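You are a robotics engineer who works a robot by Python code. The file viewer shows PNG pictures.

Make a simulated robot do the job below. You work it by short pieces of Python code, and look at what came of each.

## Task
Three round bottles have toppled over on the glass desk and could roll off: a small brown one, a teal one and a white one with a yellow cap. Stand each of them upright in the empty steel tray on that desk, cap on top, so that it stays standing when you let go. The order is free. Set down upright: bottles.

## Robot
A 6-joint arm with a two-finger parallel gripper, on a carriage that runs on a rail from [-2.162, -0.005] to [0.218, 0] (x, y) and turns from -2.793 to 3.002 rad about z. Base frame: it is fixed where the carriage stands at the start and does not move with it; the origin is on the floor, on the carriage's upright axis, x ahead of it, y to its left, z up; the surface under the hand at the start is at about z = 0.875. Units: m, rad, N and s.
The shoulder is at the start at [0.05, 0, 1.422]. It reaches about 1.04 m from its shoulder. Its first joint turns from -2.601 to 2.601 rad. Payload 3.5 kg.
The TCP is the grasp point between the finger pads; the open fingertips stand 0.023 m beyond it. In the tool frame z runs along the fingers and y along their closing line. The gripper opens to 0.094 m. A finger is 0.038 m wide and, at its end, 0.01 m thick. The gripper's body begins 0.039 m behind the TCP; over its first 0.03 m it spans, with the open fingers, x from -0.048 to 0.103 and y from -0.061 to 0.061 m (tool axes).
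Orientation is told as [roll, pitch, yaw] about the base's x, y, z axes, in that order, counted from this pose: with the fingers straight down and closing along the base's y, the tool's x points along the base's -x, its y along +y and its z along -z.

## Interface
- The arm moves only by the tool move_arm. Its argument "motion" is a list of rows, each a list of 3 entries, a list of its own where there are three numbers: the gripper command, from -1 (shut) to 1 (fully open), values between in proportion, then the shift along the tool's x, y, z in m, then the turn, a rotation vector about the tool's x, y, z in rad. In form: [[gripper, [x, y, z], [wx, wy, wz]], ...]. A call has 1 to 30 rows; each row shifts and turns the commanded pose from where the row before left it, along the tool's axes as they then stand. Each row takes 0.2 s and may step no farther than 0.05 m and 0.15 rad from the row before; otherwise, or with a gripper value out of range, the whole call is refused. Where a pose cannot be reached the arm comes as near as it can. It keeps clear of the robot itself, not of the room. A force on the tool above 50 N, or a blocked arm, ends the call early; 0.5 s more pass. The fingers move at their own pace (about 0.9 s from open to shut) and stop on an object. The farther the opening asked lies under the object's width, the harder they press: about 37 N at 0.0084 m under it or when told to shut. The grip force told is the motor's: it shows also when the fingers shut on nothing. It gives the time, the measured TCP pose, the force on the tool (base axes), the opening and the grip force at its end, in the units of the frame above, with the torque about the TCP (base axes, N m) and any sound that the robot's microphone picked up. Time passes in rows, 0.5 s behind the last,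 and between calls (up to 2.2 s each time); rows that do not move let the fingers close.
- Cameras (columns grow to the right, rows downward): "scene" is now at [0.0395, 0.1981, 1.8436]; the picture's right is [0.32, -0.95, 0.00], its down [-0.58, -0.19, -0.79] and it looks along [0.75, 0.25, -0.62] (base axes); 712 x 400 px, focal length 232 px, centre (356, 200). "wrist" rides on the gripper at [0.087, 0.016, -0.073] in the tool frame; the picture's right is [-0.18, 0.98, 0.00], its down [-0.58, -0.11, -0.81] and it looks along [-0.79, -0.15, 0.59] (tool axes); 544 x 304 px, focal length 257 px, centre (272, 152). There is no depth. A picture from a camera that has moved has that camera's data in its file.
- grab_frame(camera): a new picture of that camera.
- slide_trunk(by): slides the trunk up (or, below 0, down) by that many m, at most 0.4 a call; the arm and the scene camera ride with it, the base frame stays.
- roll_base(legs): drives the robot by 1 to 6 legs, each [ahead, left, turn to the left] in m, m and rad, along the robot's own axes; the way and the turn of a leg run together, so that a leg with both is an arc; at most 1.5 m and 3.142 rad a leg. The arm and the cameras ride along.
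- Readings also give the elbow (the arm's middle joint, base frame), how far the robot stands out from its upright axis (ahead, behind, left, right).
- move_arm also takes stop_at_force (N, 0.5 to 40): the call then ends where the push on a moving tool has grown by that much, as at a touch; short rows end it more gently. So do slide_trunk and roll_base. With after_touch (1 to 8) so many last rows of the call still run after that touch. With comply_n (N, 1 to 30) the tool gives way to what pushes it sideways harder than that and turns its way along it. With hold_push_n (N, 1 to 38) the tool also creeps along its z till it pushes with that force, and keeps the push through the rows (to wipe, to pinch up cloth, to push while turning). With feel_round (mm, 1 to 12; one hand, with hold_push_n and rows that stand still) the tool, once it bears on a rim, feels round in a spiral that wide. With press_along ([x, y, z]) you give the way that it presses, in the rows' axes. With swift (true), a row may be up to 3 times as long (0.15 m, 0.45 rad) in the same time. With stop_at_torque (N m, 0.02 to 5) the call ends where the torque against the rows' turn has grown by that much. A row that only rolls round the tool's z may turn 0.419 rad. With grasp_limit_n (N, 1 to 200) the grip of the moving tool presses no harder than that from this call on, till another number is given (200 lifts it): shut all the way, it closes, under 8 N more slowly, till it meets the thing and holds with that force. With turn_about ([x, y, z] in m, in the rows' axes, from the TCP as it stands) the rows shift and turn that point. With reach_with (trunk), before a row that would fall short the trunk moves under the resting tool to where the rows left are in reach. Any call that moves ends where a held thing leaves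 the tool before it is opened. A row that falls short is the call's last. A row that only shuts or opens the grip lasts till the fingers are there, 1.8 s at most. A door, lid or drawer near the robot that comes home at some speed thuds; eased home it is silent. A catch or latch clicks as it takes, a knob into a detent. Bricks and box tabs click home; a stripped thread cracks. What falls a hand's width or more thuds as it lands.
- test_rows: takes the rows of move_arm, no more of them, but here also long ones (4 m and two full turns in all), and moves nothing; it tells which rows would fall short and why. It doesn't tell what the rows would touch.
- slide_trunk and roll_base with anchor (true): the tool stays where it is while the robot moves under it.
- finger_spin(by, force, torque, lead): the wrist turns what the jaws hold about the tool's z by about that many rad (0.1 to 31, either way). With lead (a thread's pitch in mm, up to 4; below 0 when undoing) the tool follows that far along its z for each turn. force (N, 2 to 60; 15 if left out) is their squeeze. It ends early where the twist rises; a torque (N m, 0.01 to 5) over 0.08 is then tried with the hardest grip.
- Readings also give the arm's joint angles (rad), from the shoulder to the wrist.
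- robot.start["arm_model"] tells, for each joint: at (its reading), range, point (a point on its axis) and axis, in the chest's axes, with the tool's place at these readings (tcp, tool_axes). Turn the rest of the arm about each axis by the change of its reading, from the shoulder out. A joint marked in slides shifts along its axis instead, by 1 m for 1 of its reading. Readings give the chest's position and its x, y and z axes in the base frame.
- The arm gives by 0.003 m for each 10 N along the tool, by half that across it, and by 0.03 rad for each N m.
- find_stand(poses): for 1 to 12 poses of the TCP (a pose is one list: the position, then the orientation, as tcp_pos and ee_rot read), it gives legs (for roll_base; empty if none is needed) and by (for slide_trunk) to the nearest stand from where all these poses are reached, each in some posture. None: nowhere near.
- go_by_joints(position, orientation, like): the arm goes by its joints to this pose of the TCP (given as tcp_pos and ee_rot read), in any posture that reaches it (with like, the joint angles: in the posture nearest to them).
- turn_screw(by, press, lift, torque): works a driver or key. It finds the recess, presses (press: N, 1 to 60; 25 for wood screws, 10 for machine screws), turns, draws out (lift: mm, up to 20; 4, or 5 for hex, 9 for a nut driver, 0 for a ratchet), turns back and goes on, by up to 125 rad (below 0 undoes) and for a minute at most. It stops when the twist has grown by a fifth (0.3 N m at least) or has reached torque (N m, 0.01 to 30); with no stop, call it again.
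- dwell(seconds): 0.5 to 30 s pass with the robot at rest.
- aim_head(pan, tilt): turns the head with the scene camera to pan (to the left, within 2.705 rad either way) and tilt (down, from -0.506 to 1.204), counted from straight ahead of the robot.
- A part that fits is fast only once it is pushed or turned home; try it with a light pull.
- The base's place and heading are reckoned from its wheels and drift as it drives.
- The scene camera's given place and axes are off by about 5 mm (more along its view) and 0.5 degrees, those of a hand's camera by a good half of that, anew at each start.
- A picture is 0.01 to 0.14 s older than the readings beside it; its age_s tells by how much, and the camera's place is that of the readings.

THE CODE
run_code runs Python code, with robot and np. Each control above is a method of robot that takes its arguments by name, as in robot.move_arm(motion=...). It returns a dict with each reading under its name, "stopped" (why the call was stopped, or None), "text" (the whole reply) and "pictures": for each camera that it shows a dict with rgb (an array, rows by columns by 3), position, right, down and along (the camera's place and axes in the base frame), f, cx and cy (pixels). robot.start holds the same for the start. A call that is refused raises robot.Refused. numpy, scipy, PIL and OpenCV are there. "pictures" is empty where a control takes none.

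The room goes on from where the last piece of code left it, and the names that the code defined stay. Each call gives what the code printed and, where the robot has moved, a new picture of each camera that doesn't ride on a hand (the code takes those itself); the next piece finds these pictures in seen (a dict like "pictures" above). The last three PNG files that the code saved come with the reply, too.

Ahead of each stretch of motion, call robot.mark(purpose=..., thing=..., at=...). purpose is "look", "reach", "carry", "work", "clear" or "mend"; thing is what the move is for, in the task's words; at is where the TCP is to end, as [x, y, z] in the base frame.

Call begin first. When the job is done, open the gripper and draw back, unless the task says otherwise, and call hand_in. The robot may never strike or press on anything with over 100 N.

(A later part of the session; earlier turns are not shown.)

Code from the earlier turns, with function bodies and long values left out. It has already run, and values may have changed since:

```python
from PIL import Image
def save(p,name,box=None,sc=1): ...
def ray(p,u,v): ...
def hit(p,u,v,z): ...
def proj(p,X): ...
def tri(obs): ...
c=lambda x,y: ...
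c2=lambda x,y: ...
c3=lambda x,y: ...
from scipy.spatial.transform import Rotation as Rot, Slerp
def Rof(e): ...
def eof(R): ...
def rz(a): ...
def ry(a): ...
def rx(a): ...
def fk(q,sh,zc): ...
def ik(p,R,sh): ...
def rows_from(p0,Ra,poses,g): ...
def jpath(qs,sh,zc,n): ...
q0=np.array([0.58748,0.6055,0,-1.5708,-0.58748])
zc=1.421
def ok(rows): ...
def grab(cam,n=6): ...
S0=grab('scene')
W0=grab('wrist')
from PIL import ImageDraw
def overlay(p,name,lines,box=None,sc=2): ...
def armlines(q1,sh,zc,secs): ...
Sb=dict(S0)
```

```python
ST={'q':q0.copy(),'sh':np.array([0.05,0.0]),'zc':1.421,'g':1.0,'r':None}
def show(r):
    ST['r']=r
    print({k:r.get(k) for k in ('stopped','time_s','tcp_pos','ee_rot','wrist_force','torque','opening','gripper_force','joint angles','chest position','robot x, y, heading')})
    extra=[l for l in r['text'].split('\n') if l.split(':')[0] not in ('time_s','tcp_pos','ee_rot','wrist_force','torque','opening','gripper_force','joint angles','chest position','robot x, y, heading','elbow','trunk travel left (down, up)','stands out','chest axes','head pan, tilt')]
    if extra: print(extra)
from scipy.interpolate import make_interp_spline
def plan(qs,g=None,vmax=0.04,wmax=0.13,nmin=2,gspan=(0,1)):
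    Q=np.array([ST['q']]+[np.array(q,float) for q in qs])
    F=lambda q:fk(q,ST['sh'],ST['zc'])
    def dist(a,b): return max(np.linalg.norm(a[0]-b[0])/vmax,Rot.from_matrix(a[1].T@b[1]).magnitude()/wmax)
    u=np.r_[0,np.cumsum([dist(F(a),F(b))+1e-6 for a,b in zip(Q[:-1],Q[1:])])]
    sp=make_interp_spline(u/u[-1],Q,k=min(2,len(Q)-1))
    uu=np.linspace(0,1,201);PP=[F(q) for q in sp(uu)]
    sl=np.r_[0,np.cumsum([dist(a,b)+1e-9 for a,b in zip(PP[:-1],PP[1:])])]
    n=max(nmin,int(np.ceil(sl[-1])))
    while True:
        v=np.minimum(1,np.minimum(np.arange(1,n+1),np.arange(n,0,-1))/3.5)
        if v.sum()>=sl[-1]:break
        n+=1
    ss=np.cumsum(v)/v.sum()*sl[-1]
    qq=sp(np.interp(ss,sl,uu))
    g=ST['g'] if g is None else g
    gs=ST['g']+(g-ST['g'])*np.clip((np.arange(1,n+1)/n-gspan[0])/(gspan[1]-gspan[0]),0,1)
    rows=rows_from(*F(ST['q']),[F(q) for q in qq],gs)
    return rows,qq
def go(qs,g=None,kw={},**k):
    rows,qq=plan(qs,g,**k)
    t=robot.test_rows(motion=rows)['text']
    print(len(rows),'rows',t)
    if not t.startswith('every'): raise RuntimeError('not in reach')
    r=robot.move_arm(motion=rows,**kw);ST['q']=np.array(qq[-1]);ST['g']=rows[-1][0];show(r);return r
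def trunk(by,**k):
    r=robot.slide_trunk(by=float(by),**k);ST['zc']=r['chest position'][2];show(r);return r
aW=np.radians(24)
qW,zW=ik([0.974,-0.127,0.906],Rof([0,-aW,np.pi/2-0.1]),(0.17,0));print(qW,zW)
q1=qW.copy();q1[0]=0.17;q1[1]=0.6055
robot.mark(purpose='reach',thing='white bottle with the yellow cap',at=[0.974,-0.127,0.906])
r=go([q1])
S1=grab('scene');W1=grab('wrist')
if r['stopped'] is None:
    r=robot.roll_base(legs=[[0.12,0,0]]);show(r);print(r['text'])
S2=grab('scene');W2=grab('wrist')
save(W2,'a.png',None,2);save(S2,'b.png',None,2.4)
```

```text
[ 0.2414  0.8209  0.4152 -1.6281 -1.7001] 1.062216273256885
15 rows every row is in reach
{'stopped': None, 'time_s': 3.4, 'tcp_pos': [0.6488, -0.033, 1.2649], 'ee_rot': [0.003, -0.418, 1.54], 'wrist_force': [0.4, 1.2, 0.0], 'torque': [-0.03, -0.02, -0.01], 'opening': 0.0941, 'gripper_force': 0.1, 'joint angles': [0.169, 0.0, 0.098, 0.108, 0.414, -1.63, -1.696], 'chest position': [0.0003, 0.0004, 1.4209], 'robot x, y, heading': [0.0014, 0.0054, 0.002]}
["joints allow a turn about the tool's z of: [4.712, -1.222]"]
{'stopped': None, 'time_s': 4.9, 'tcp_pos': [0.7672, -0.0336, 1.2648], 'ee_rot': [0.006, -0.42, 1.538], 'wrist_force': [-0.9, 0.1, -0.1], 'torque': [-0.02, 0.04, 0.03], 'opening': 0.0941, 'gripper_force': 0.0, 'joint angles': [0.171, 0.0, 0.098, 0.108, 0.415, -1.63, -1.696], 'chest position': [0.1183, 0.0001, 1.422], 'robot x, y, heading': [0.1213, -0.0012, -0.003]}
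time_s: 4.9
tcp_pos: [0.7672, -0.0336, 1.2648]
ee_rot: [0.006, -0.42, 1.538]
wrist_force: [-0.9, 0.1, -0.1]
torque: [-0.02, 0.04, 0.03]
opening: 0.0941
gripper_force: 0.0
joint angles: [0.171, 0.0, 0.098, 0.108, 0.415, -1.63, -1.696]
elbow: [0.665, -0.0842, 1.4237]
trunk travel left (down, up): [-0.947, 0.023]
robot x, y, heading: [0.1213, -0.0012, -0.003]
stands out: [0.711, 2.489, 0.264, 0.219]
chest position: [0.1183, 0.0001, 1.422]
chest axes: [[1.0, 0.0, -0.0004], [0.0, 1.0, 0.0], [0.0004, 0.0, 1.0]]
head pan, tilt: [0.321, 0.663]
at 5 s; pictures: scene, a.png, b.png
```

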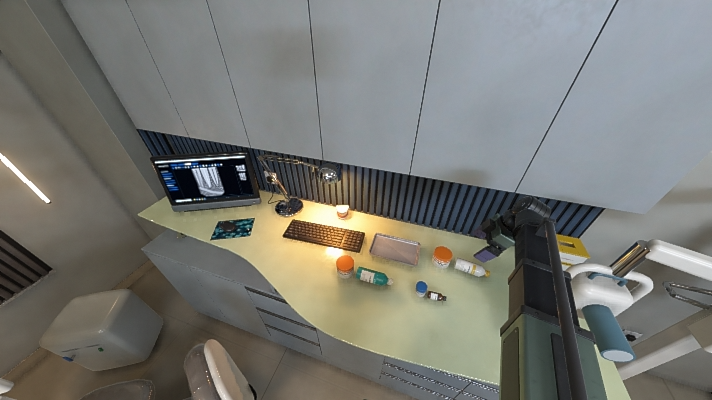

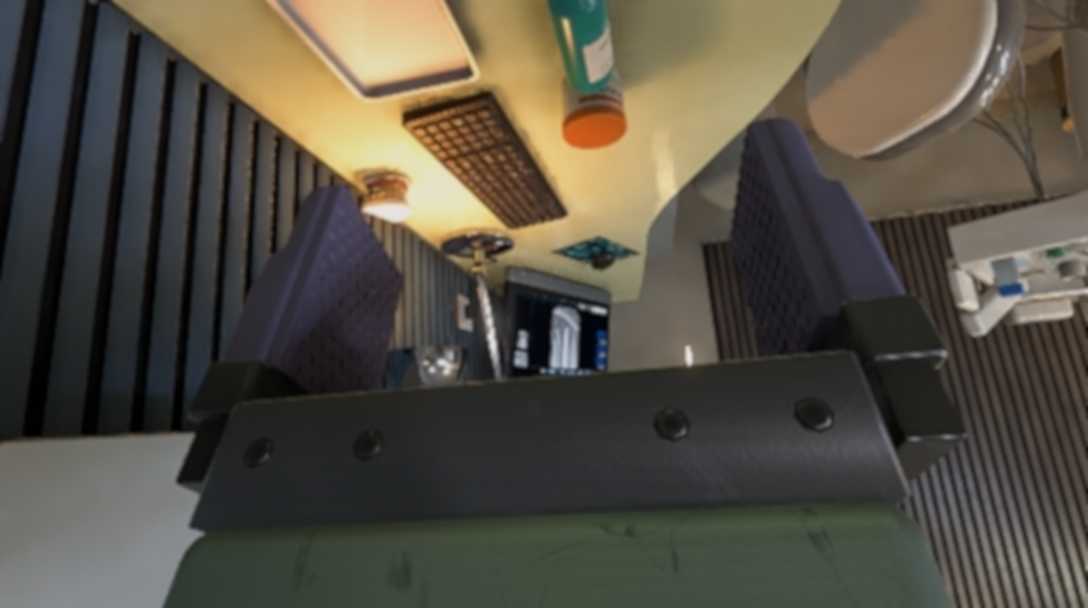

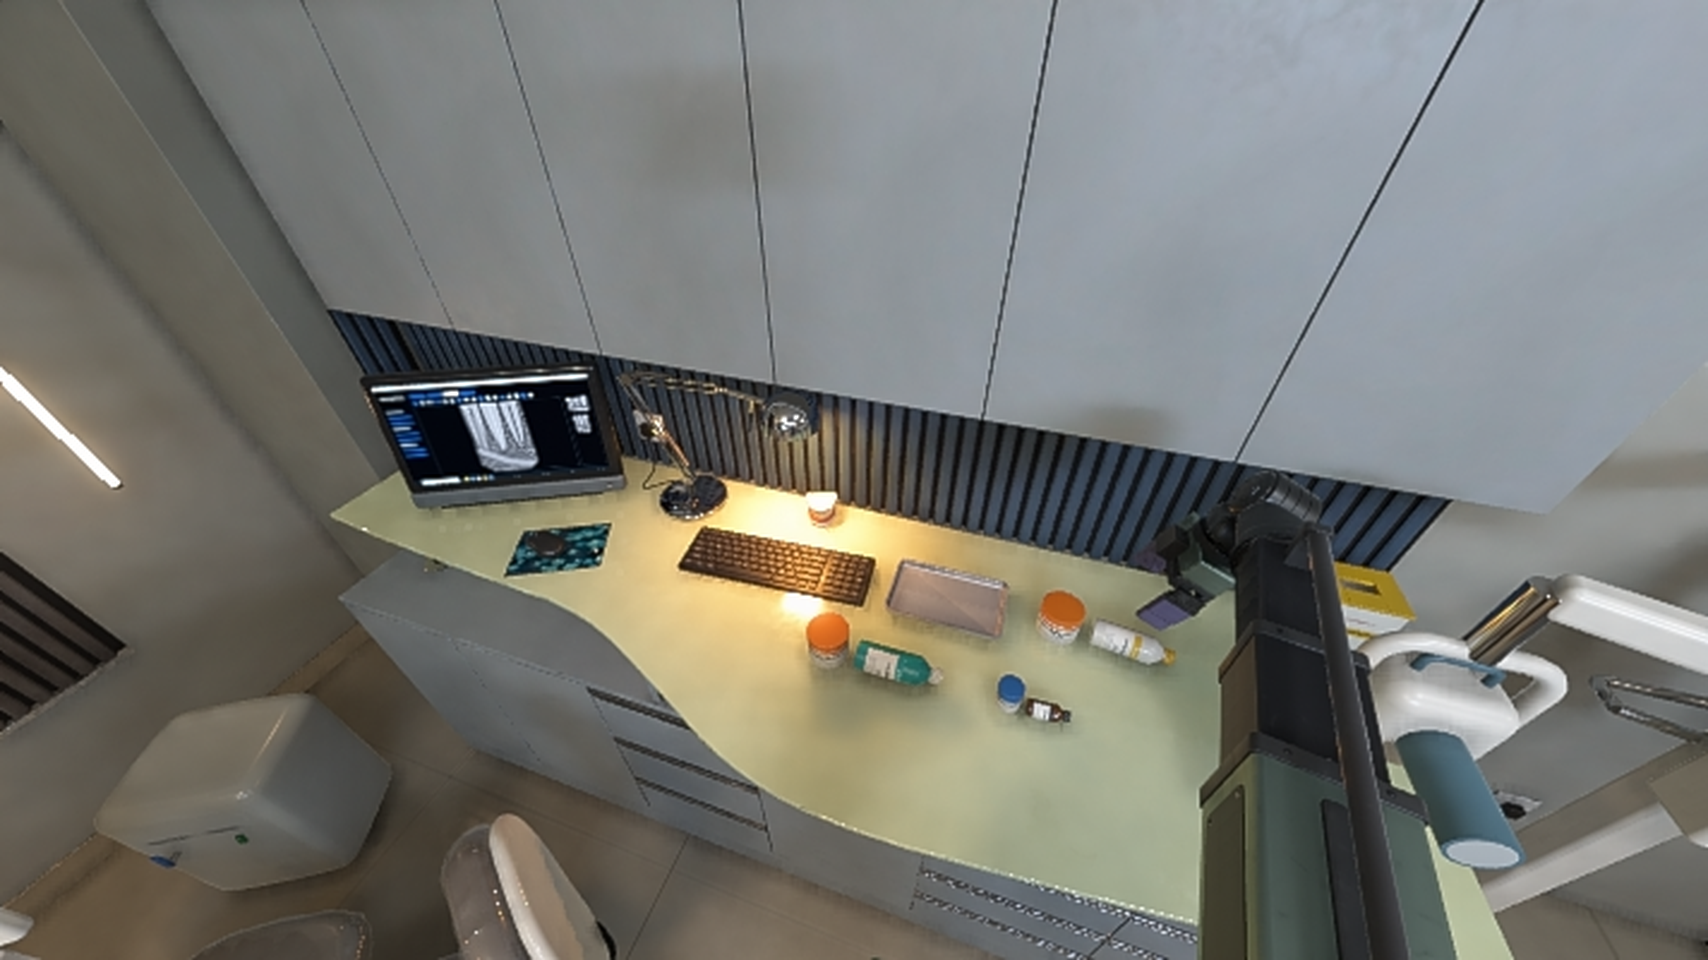

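```python
ST['sh']=np.array([0.1683,0.0])
print('cab',tri([(S0,*c3(993,389)),(S2,*c3(984,419))]))
print('lamp',tri([(S0,*c3(810,392)),(S2,*c3(787,418)),(W2,438/2,365/2)]))
r=trunk(-0.285)
S3=grab('scene');W3=grab('wrist')
save(W3,'a.png',None,2);save(S3,'b.png',None,2.4)
print({a:b for a,b in S3.items() if a!='rgb'})
```

```text
cab (array([1.0405, 0.2468, 1.314 ]), [array([-0.1, -0. ]), array([0.1, 0. ])])
lamp (array([1.089 , 0.6602, 1.2019]), [array([-0.8,  1.2]), array([0.2, 0.9]), array([-1.9,  3. ])])
{'stopped': None, 'time_s': 8.4, 'tcp_pos': [0.7673, -0.0338, 0.9783], 'ee_rot': [0.006, -0.42, 1.538], 'wrist_force': [0.5, 0.2, -0.3], 'torque': [0.0, 0.01, 0.03], 'opening': 0.0941, 'gripper_force': 0.1, 'joint angles': [0.169, 0.0, 0.098, 0.108, 0.415, -1.63, -1.696], 'chest position': [0.1175, -0.0002, 1.1357], 'robot x, y, heading': [0.1143, -0.002, -0.001]}
{'position': array([0.1574, 0.198 , 1.5579]), 'right': array([ 0.3155, -0.9489,  0.    ]), 'down': array([-0.5846, -0.1943, -0.7877]), 'along': array([ 0.7475,  0.2485, -0.6161]), 'f': 232.5, 'cx': 356.0, 'cy': 200.0, 'age_s': 0.032}
at 8 s; pictures: scene, a.png, b.png
```

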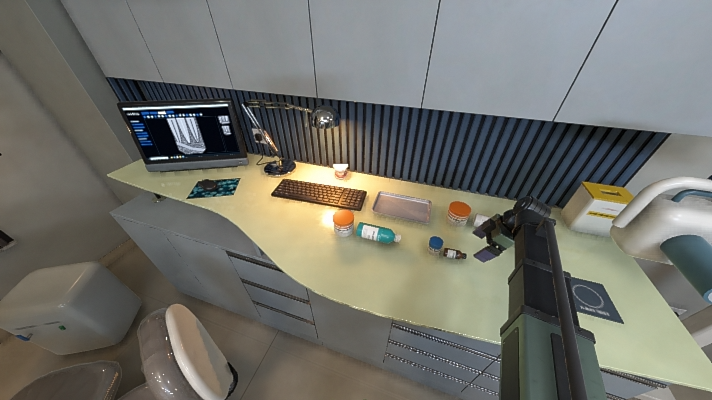

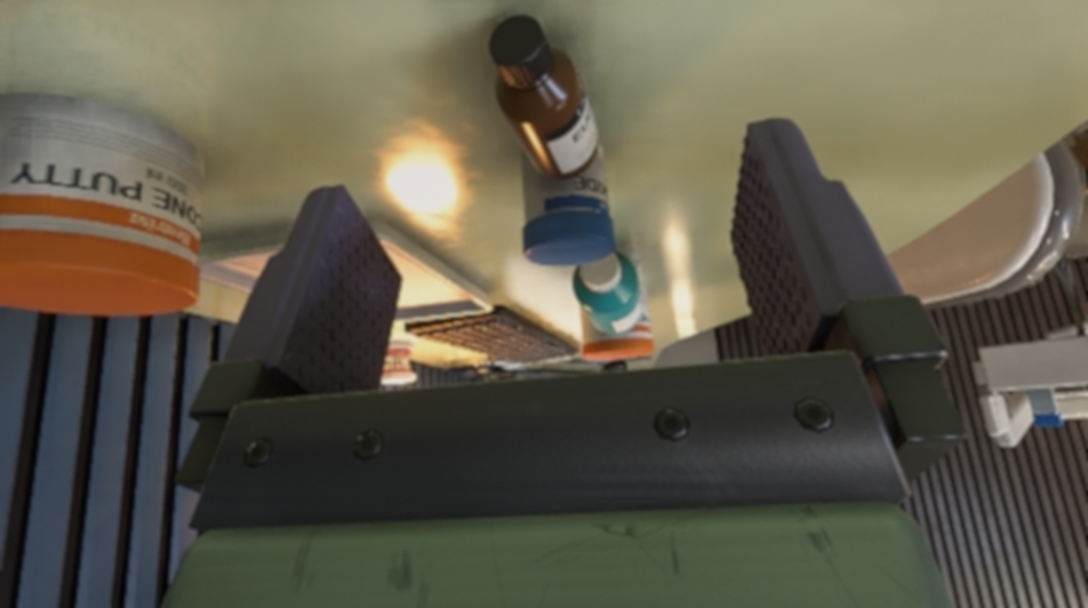

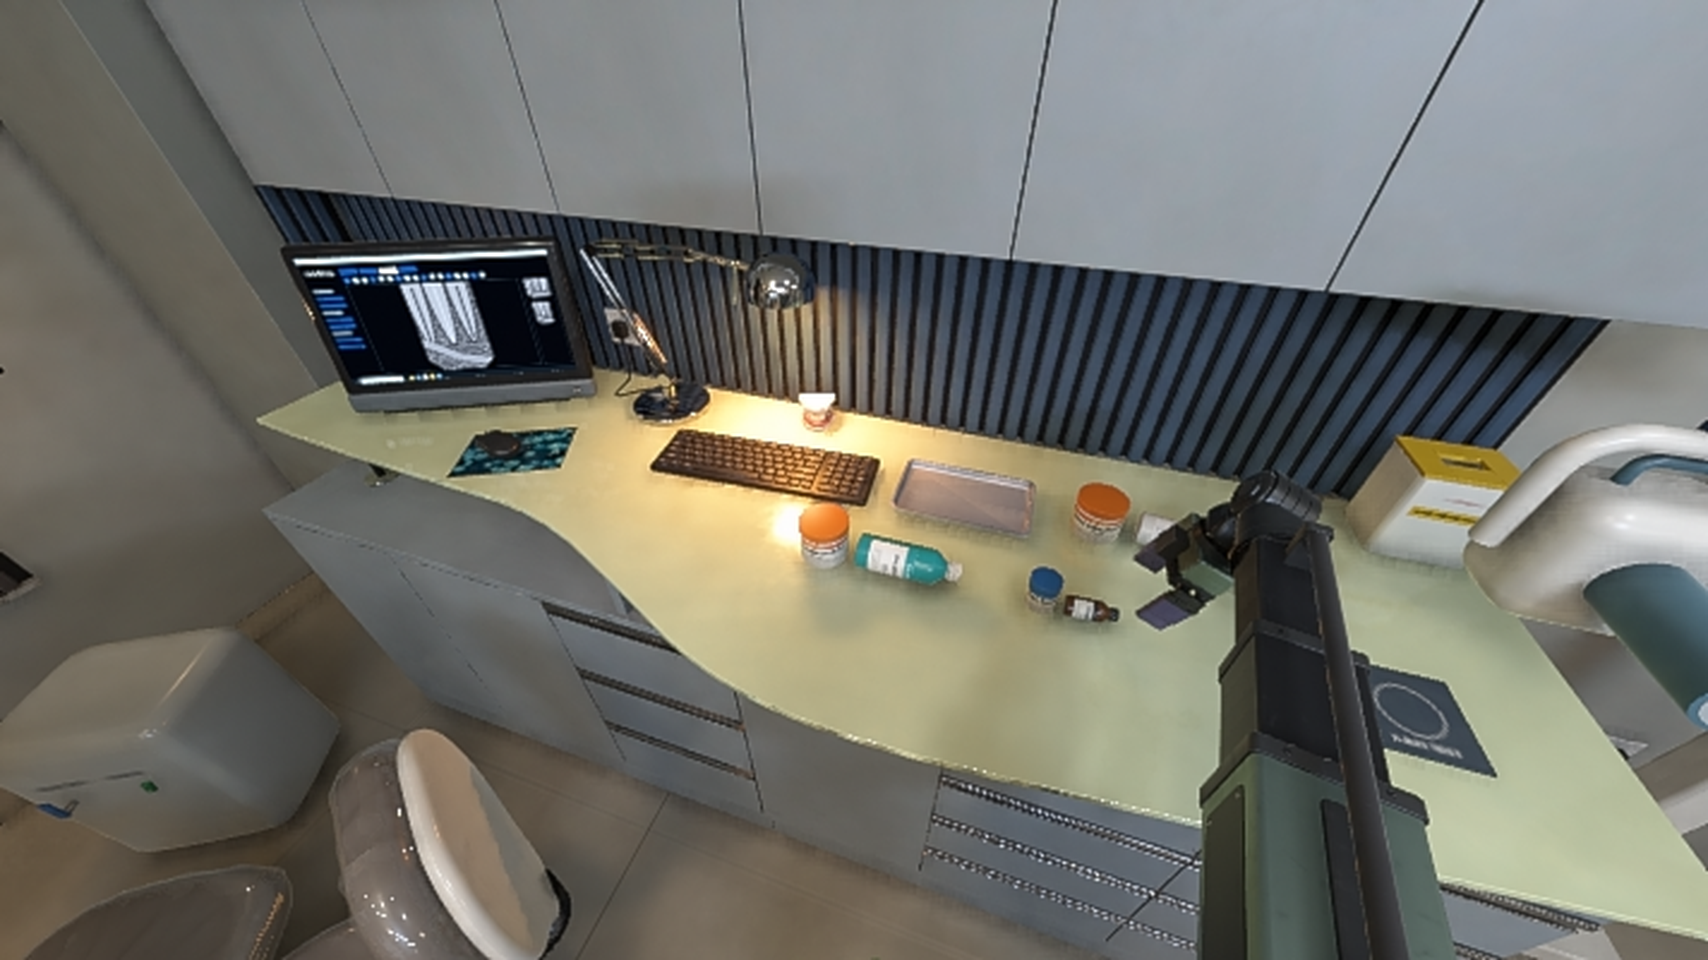

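```python
print('cab',tri([(S0,*c3(993,389)),(S2,*c3(984,419)),(S3,*c3(1012,259))]))
print('yoke',tri([(S0,*c2(218,455)),(S3,*c3(1485,538))]))
save(S3,'a.png',(325,180,485,270),10)
save(S2,'b.png',(410,235,500,310),12)
save(W3,'c.png',(220,0,350,190),6)
```

```text
cab (array([1.0668, 0.2478, 1.2992]), [array([-0. ,  0.2]), array([ 0.2, -0.1]), array([-0.2, -0.1])])
yoke (array([ 0.7268, -0.2623,  1.1772]), [array([0.1, 0.1]), array([-0.2, -0.1])])
at 8 s; pictures: a.png, b.png, c.png
```

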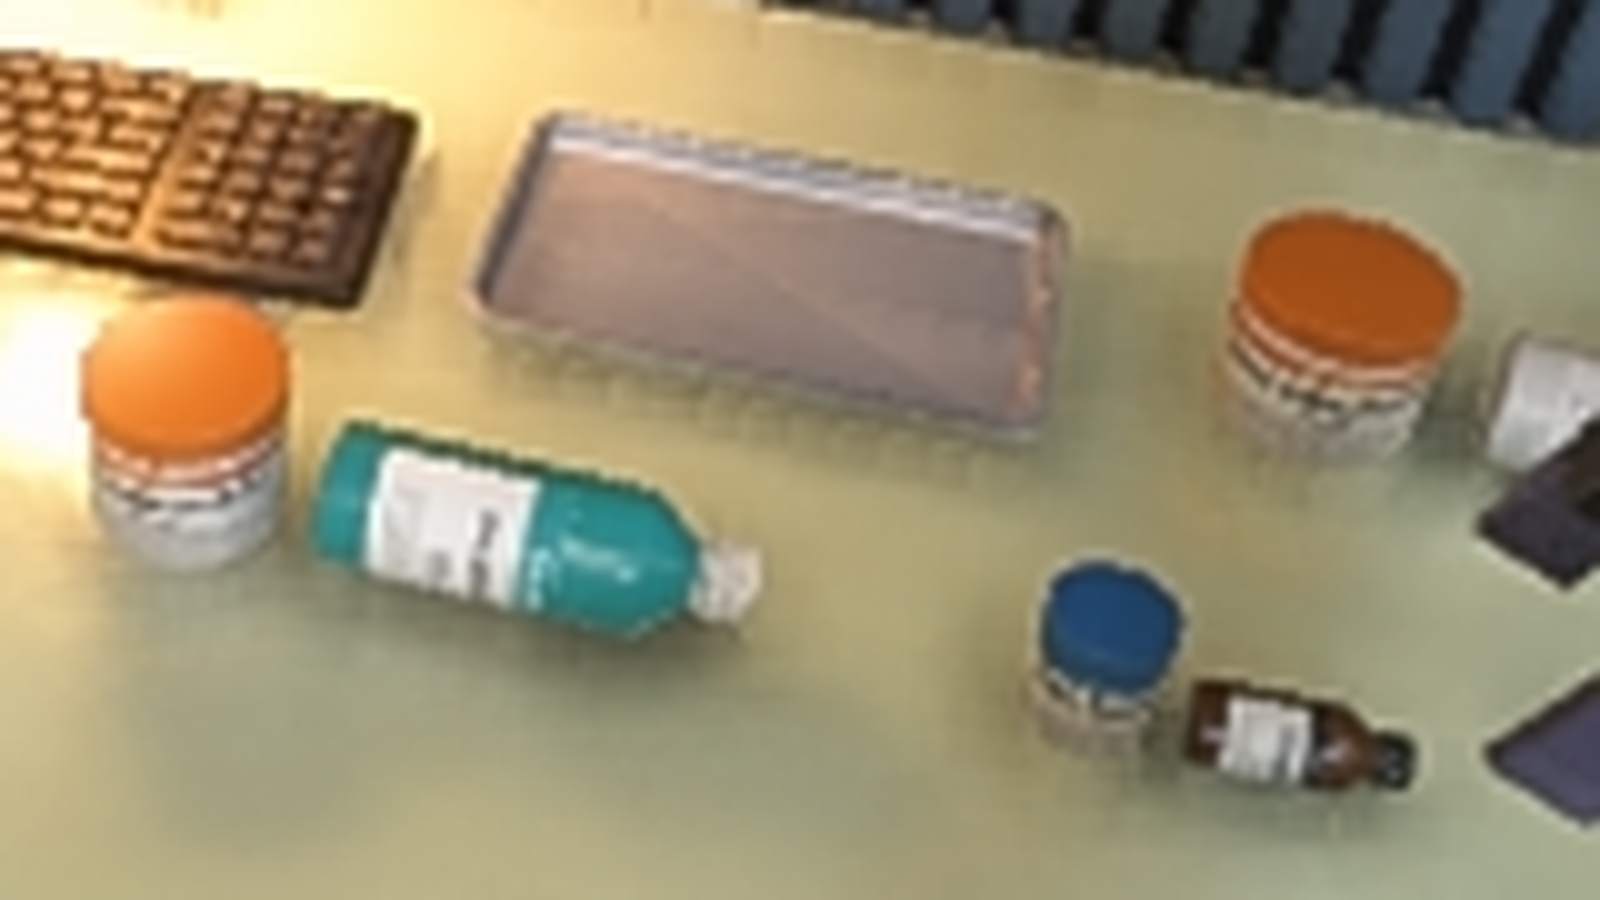

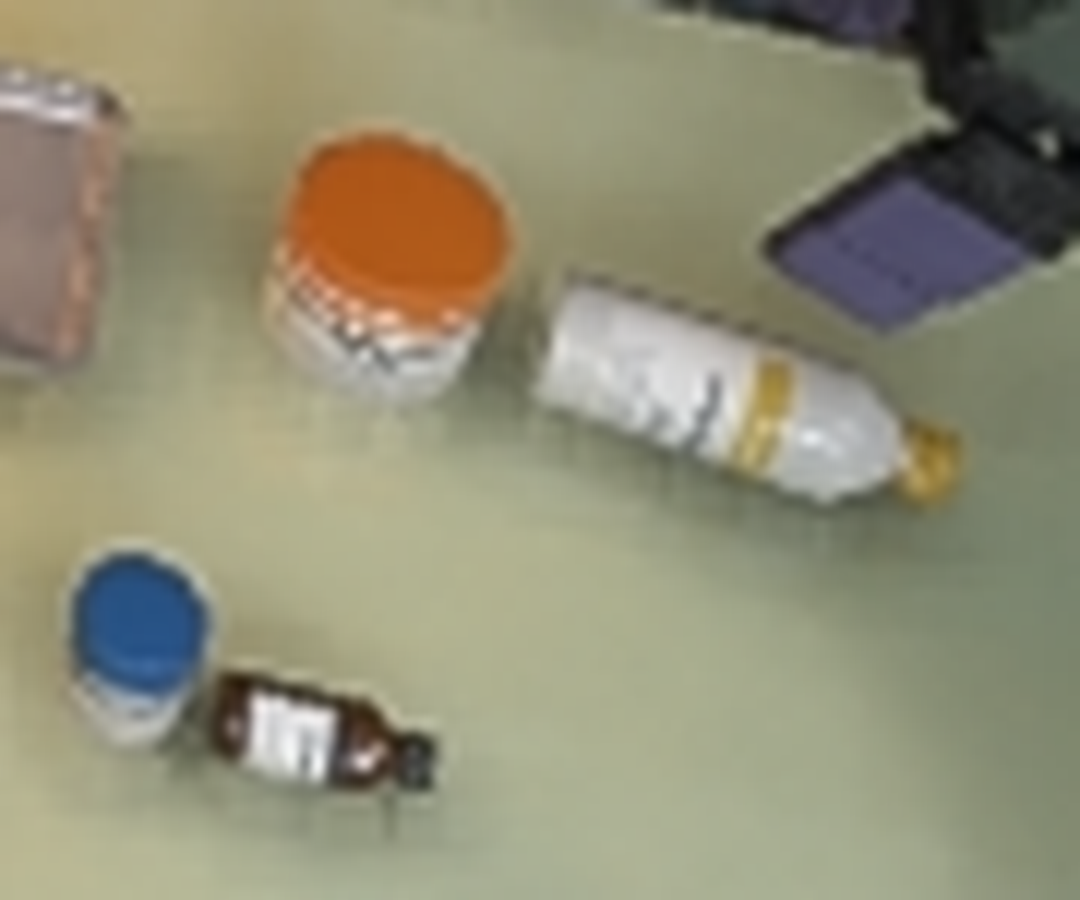

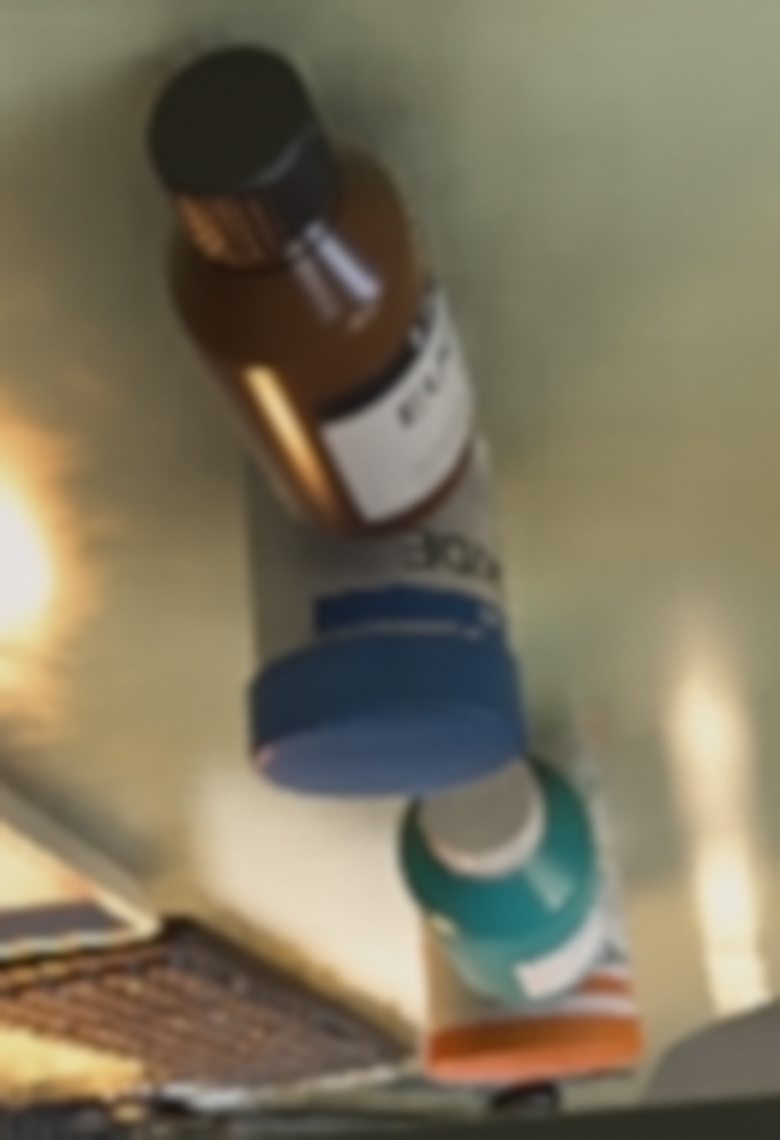

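```python
from scipy.optimize import least_squares
from scipy.spatial import ConvexHull
th=np.linspace(0,2*np.pi,72,endpoint=False)
def ring(c_,ax,r_):
    ax=np.array(ax,float);h=np.array([0,0,1.]) if abs(ax[2])<.9 else np.array([1.,0,0])
    u=np.cross(ax,h);u/=np.linalg.norm(u);v=np.cross(ax,u)
    return np.array(c_)+r_*(np.outer(np.cos(th),u)+np.outer(np.sin(th),v))
def parts(B,ax,dim):
    r_,Lb,Ls,L,rc=dim
    return {'b':np.vstack([ring(B,ax,r_-0.002),ring(B+ax*0.002,ax,r_),ring(B+ax*Lb,ax,r_),ring(B+ax*Ls,ax,rc*0.95)]),'c':np.vstack([ring(B+ax*Ls,ax,rc),ring(B+ax*L,ax,rc)])}
def lying(x): return parts(np.array(x[:3]),np.array([np.sin(x[3]),-np.cos(x[3]),0]),x[4:9])
def sd(p,P,uv):
    H=ConvexHull(proj(p,P));return (np.array(uv)@H.equations[:,:2].T+H.equations[:,2]).max(1)
def hull_lines(p,PP,col='red'):
    out=[]
    for P in PP.values():
        v=ConvexHull(proj(p,P)).vertices;out.append((P[np.r_[v,v[0]]],col))
    return out
def cv(pts,x0,y0,sc): return np.array(pts,float)/sc+[x0,y0]
def adj(p,x):
    q=dict(p);Rr=Rot.from_rotvec(x[3:6]).as_matrix();q['position']=p['position']+x[:3]
    for k in('right','down','along'):q[k]=Rr@p[k]
    return q
OB={'white':[(S2,'b',cv([(568,272),(650,298),(750,332),(845,366),(540,398),(620,432),(720,468),(820,503),(545,335),(885,402),(865,495)],410,235,12)),(S2,'c',cv([(925,422),(955,430),(965,460),(935,505),(905,497)],410,235,12)),
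 (S0,'b',cv([(568,303),(650,330),(750,362),(825,385),(540,418),(620,450),(720,485),(800,508),(542,360)],410,215,12)),(S0,'c',cv([(895,435),(925,445),(928,470),(900,510),(868,502)],410,215,12)),
 (S3,'b',cv([(1520,335),(1590,347),(1485,420),(1490,462)],325,180,10))],
 'teal':[(S3,'b',cv([(350,422),(450,440),(550,463),(650,485),(320,557),(420,587),(520,612),(625,638),(313,505),(680,515),(665,622)],325,180,10)),(S3,'c',cv([(720,539),(755,548),(763,580),(735,625),(700,617)],325,180,10)),
 (W3,'b',cv([(398,850),(420,915),(600,840),(580,790),(470,985),(530,1005),(603,945)],220,0,6)),(W3,'c',cv([(420,815),(545,805),(482,876)],220,0,6)),
 (W2,'b',cv([(549,5),(560,50),(607,10),(611,50),(592,94)],0,0,2))],
 'brown':[(S3,'b',cv([(1200,680),(1270,690),(1340,702),(1190,760),(1260,778),(1335,792),(1186,720)],325,180,10)),(S3,'c',cv([(1385,730),(1408,735),(1418,760),(1400,790),(1375,786)],325,180,10)),
 (W3,'b',cv([(168,270),(190,340),(250,450),(300,515),(370,540),(440,515),(476,430),(445,300),(405,200),(360,150)],220,0,6)),(W3,'c',cv([(148,135),(180,70),(245,43),(300,80),(335,160),(175,215),(240,268)],220,0,6)),
 (W0,'b',cv([(760,133),(830,112),(900,101),(942,130),(915,187),(830,208),(745,226)],344,0,5)),(W0,'c',cv([(655,200),(690,166),(680,221)],344,0,5))]}
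X0={'white':[0.983,-0.043,0.90,-0.1,0.026,0.11,0.132,0.15,0.014],'teal':[0.776,0.397,0.905,0.02,0.03,0.125,0.148,0.167,0.015],'brown':[0.775,0.072,0.891,0.08,0.016,0.052,0.064,0.078,0.01]}
isS=lambda p:p['cx']>300
def res(x):
    out=[x[:3]/0.005*.5,x[3:6]/0.008*.5,[(x[6]-0.875)/0.004*.5]]
    for i,n in enumerate(OB):
        b=x[7+9*i:16+9*i];PP=lying(b);out.append([(b[2]-b[4]-x[6])/0.001])
        for p,k,uv in OB[n]: out.append(sd(adj(p,x) if isS(p) else p,PP[k],uv)*(1 if isS(p) else 0.5))
    return np.concatenate(out)
def fitall():
    global XS,BT
    f=least_squares(res,np.r_[np.zeros(6),0.875,np.concatenate([X0[n] for n in OB])],x_scale=0.01,diff_step=None)
    XS=f.x[:6];BT={n:f.x[7+9*i:16+9*i] for i,n in enumerate(OB)}
    print('cam',XS,'desk',f.x[6],'rms',np.sqrt(np.mean(f.fun**2)))
    for n in BT:print(n,BT[n])
fitall()
p=adj(S2,XS);overlay(p,'a.png',sum([hull_lines(p,lying(BT[n])) for n in BT],[]),(340,230,500,310),10)
overlay(W3,'b.png',sum([hull_lines(W3,lying(BT[n])) for n in ('teal','brown')],[]),(220,0,350,190),5)
```

```text
cam [ 0.0027 -0.0019 -0.005  -0.0072  0.0007  0.0016] desk 0.8817803201880697 rms 0.26797630214228196
white [ 0.9736 -0.0473  0.9087 -0.1216  0.0269  0.1158  0.0039  0.1465  0.0148]
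teal [0.7694 0.387  0.9086 0.0062 0.0271 0.1223 0.1478 0.167  0.0144]
brown [0.7702 0.063  0.8974 0.0626 0.0152 0.0474 0.0589 0.0712 0.0088]
at 8 s; pictures: a.png, b.png
```

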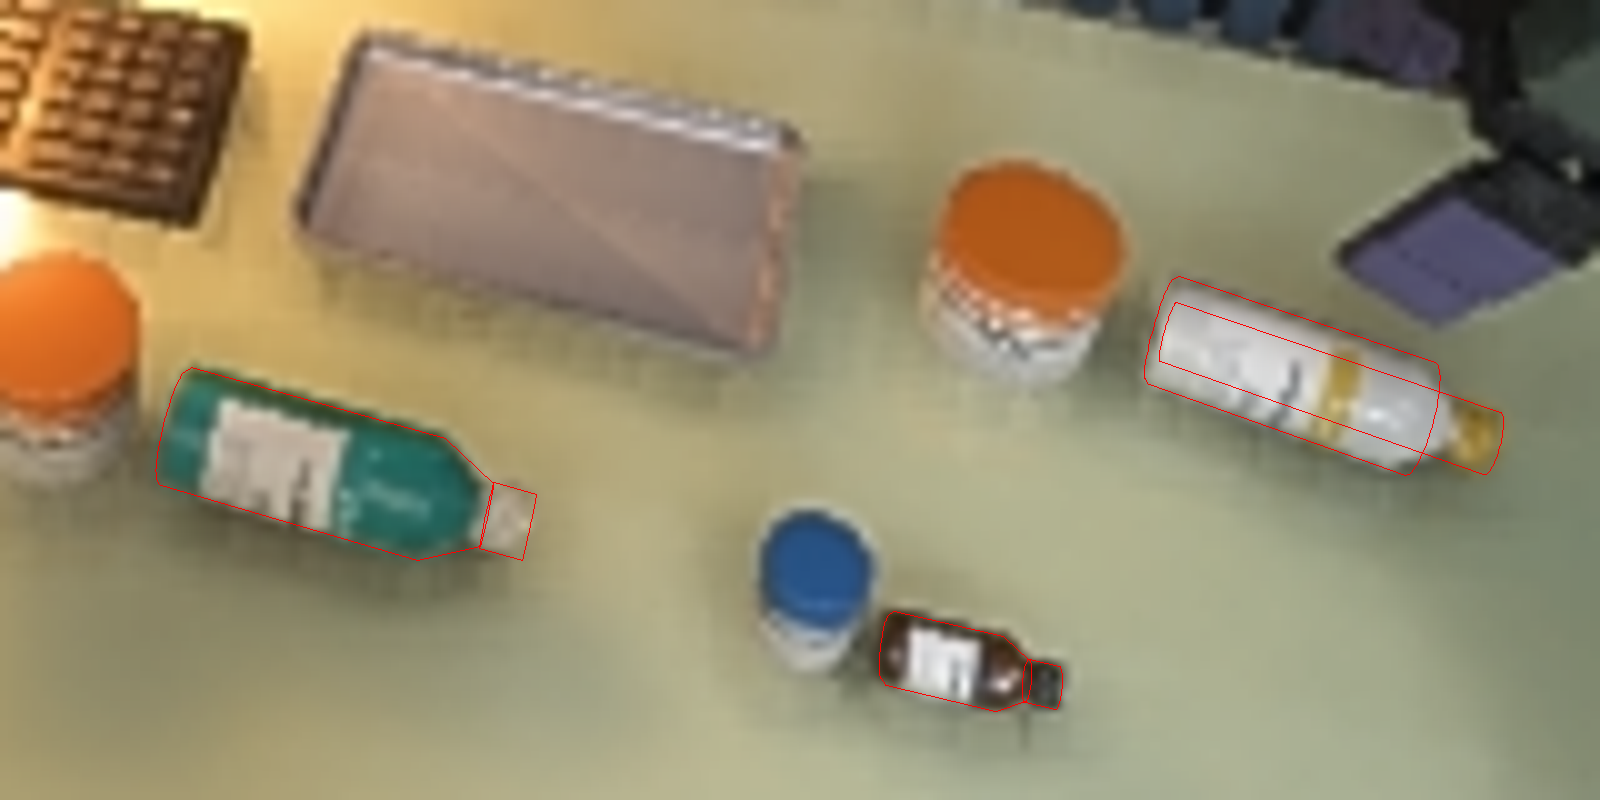

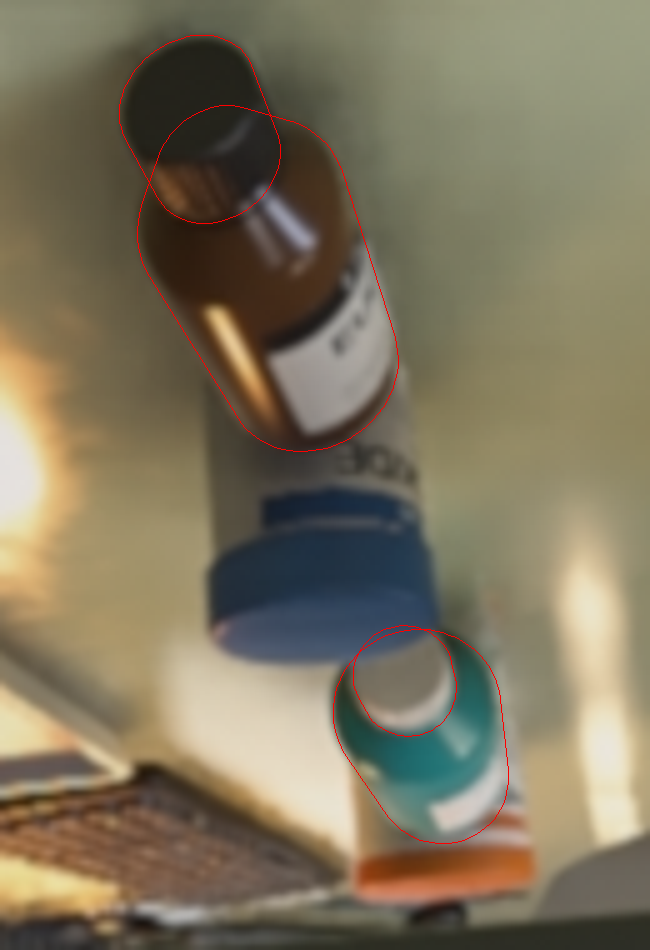

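```python
def grasp_q(b,s_,a,sh=None):
    ax=np.array([np.sin(b[3]),-np.cos(b[3]),0]);p=np.array(b[:3])+ax*s_
    return ik(p,Rof([0,-a,np.pi/2+b[3]]),ST['sh'])[0],p
ST['sh']=np.array([0.168,0.0])
bw=BT['white'].copy();bw[0]+=0.002;bw[3]=-0.115
qW,pW=grasp_q(bw,0.087,aW);print(qW,pW)
robot.mark(purpose='reach',thing='white bottle with the yellow cap',at=[float(pW[0]),float(pW[1]),0.915])
r=go([qW])
S4=grab('scene');W4=grab('wrist')
bw=BT['white'].copy();bw[5:7]=0.108,0.13
overlay(W4,'a.png',hull_lines(W4,lying(bw)),(170,0,390,190),6)
save(S4,'b.png',(420,170,560,260),10)
```

```text
[ 0.2515  0.8152  0.4154 -1.6262 -1.6956] [ 0.9656 -0.1338  0.9087]
9 rows every row is in reach
{'stopped': None, 'time_s': 11.1, 'tcp_pos': [0.9651, -0.1354, 0.9803], 'ee_rot': [0.005, -0.413, 1.45], 'wrist_force': [0.2, -0.2, -0.5], 'torque': [-0.03, 0.0, 0.0], 'opening': 0.0941, 'gripper_force': 0.1, 'joint angles': [0.253, 0.0, 0.202, 0.213, 0.41, -1.628, -1.691], 'chest position': [0.1181, -0.0002, 1.1374], 'robot x, y, heading': [0.1143, -0.002, -0.001]}
["joints allow a turn about the tool's z of: [4.712, -1.222]"]
at 11 s; pictures: scene, a.png, b.png
```

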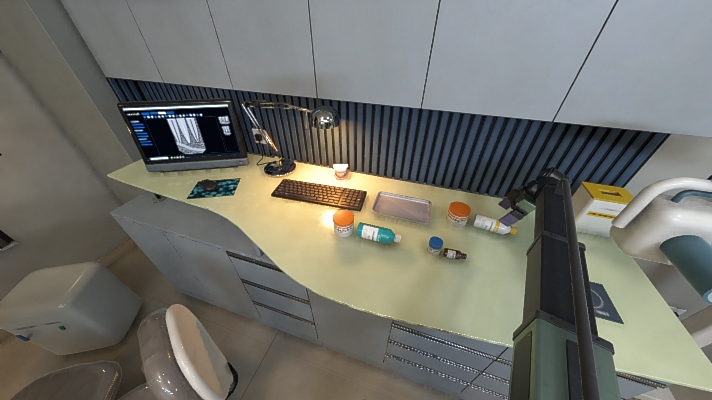

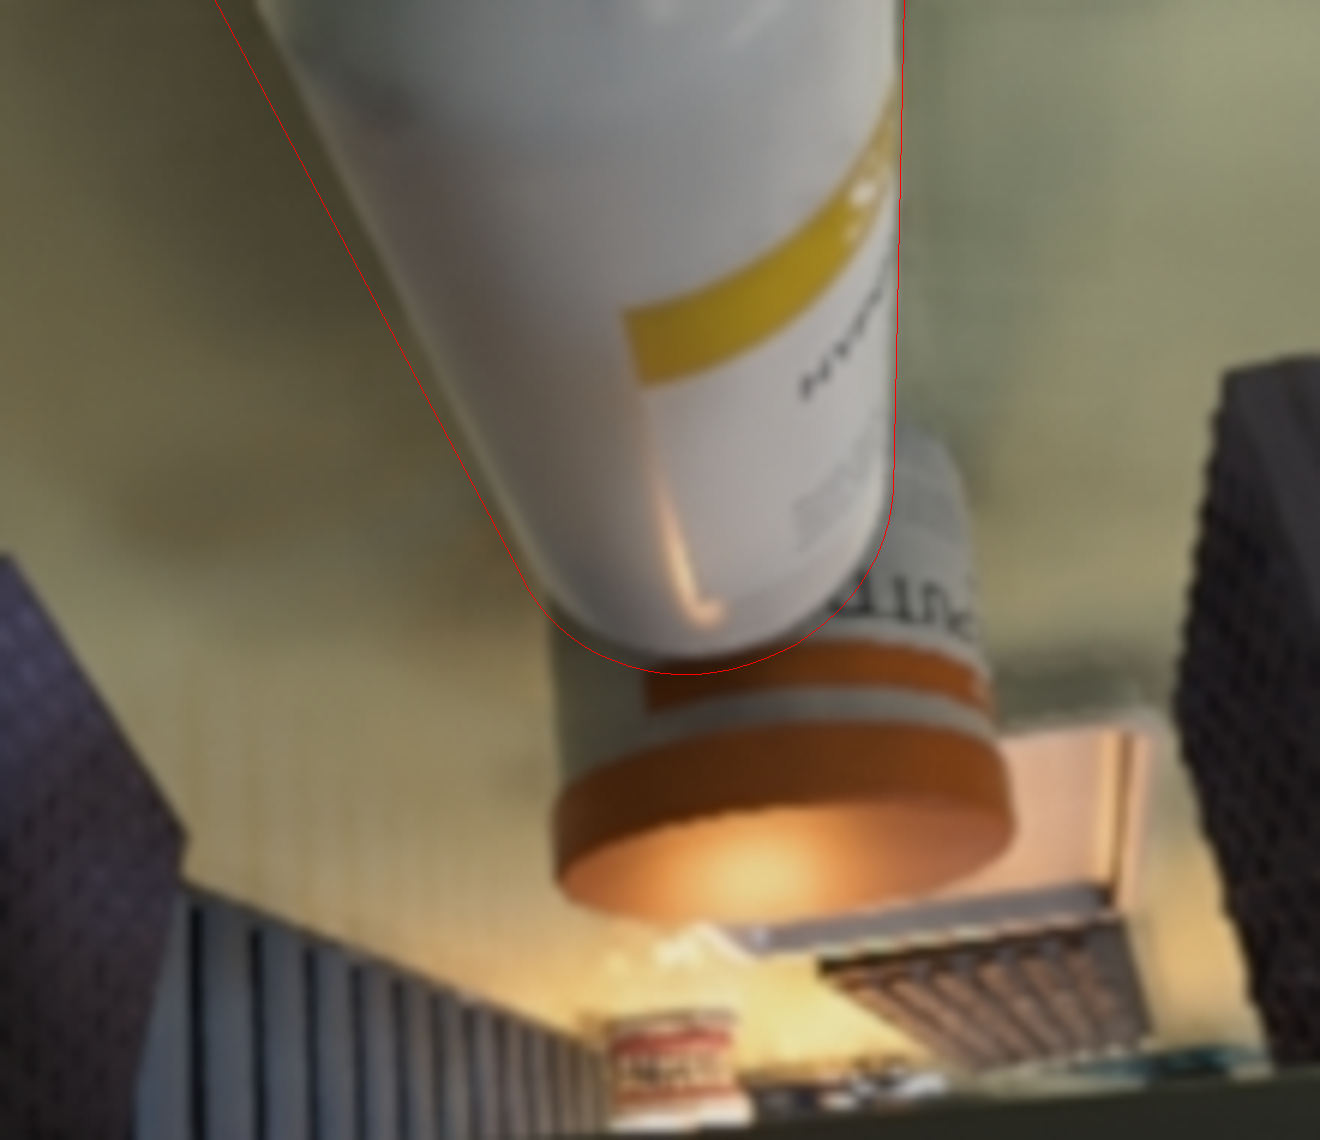

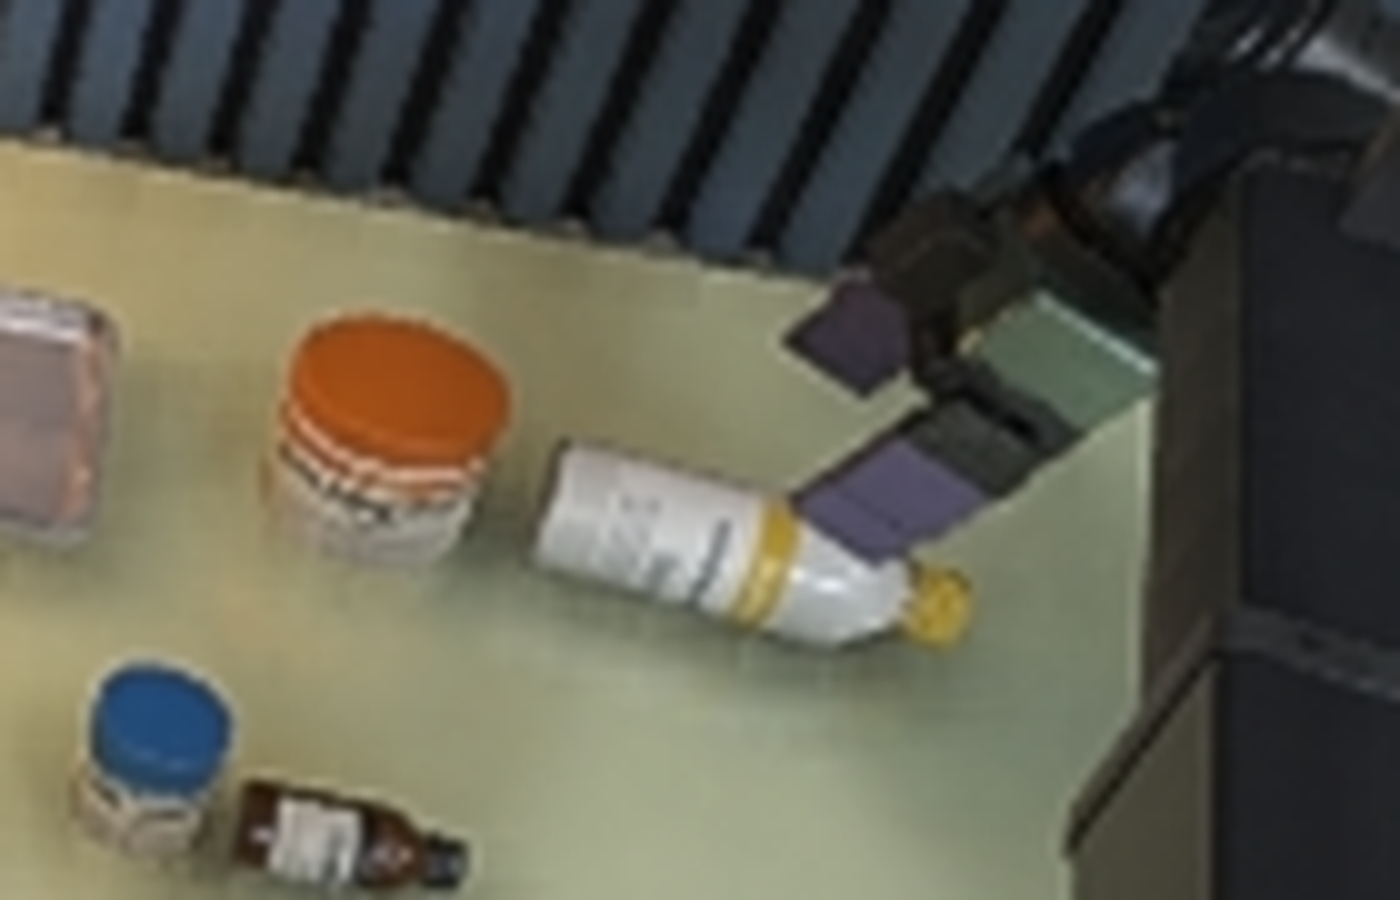

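```python
OB['white']+= [(W4,'b',cv([(256,5),(335,170),(420,340),(500,505),(545,592),(610,643),(685,657),(780,637),(850,582),(888,500),(893,350),(896,150),(898,10)],170,0,6)),
 (S4,'b',cv([(565,442),(660,465),(760,492),(533,562),(630,591),(740,623),(830,647),(540,505),(880,633)],420,170,10)),(S4,'c',cv([(950,569),(972,600),(940,645),(910,638)],420,170,10))]
_res=res
def res(x):
    return np.r_[_res(x),[(x[7+9*i+6]/x[7+9*i+7]-f)/0.03 for i,f in enumerate((0.875,0.885,0.82))]]
fitall()
r=ST['r'];Rt=Rof(r['ee_rot']);pt=np.array(r['tcp_pos'])
b=BT['white'];ax=np.array([np.sin(b[3]),-np.cos(b[3]),0]);d=pt-b[:3]
print('along',d@ax,'lateral',d@np.cross([0,0,1],ax),'up',d[2],'axis in tool',Rt.T@ax)
```

```text
cam [ 0.0047 -0.0013 -0.0041 -0.0068  0.0032  0.0008] desk 0.8812911538900938 rms 0.2610268598985212
white [ 0.9732 -0.0466  0.9072 -0.1261  0.026   0.109   0.1279  0.1468  0.0146]
teal [0.7695 0.3873 0.9083 0.0057 0.0272 0.122  0.1477 0.167  0.0145]
brown [0.7703 0.0634 0.897  0.062  0.0153 0.0475 0.0586 0.0713 0.0088]
along 0.08913840488084757 lateral 0.0031097012274473057 up 0.07306740955494273 axis in tool [ 0.9159  0.0073 -0.4013]
at 11 s; pictures: none, as the robot has not moved
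```

```python
r=trunk(-0.064)
S5=grab('scene');W5=grab('wrist')
overlay(W5,'a.png',hull_lines(W5,lying(BT['white'])),None,3)
save(S5,'b.png',(420,160,560,250),10)
```

```text
{'stopped': None, 'time_s': 12.4, 'tcp_pos': [0.9661, -0.1353, 0.9152], 'ee_rot': [0.005, -0.413, 1.45], 'wrist_force': [0.1, -0.3, 0.0], 'torque': [0.0, -0.01, -0.02], 'opening': 0.0941, 'gripper_force': 0.1, 'joint angles': [0.253, 0.0, 0.202, 0.213, 0.41, -1.63, -1.693], 'chest position': [0.117, 0.0008, 1.0739], 'robot x, y, heading': [0.1143, -0.002, -0.001]}
at 12 s; pictures: scene, a.png, b.png
```

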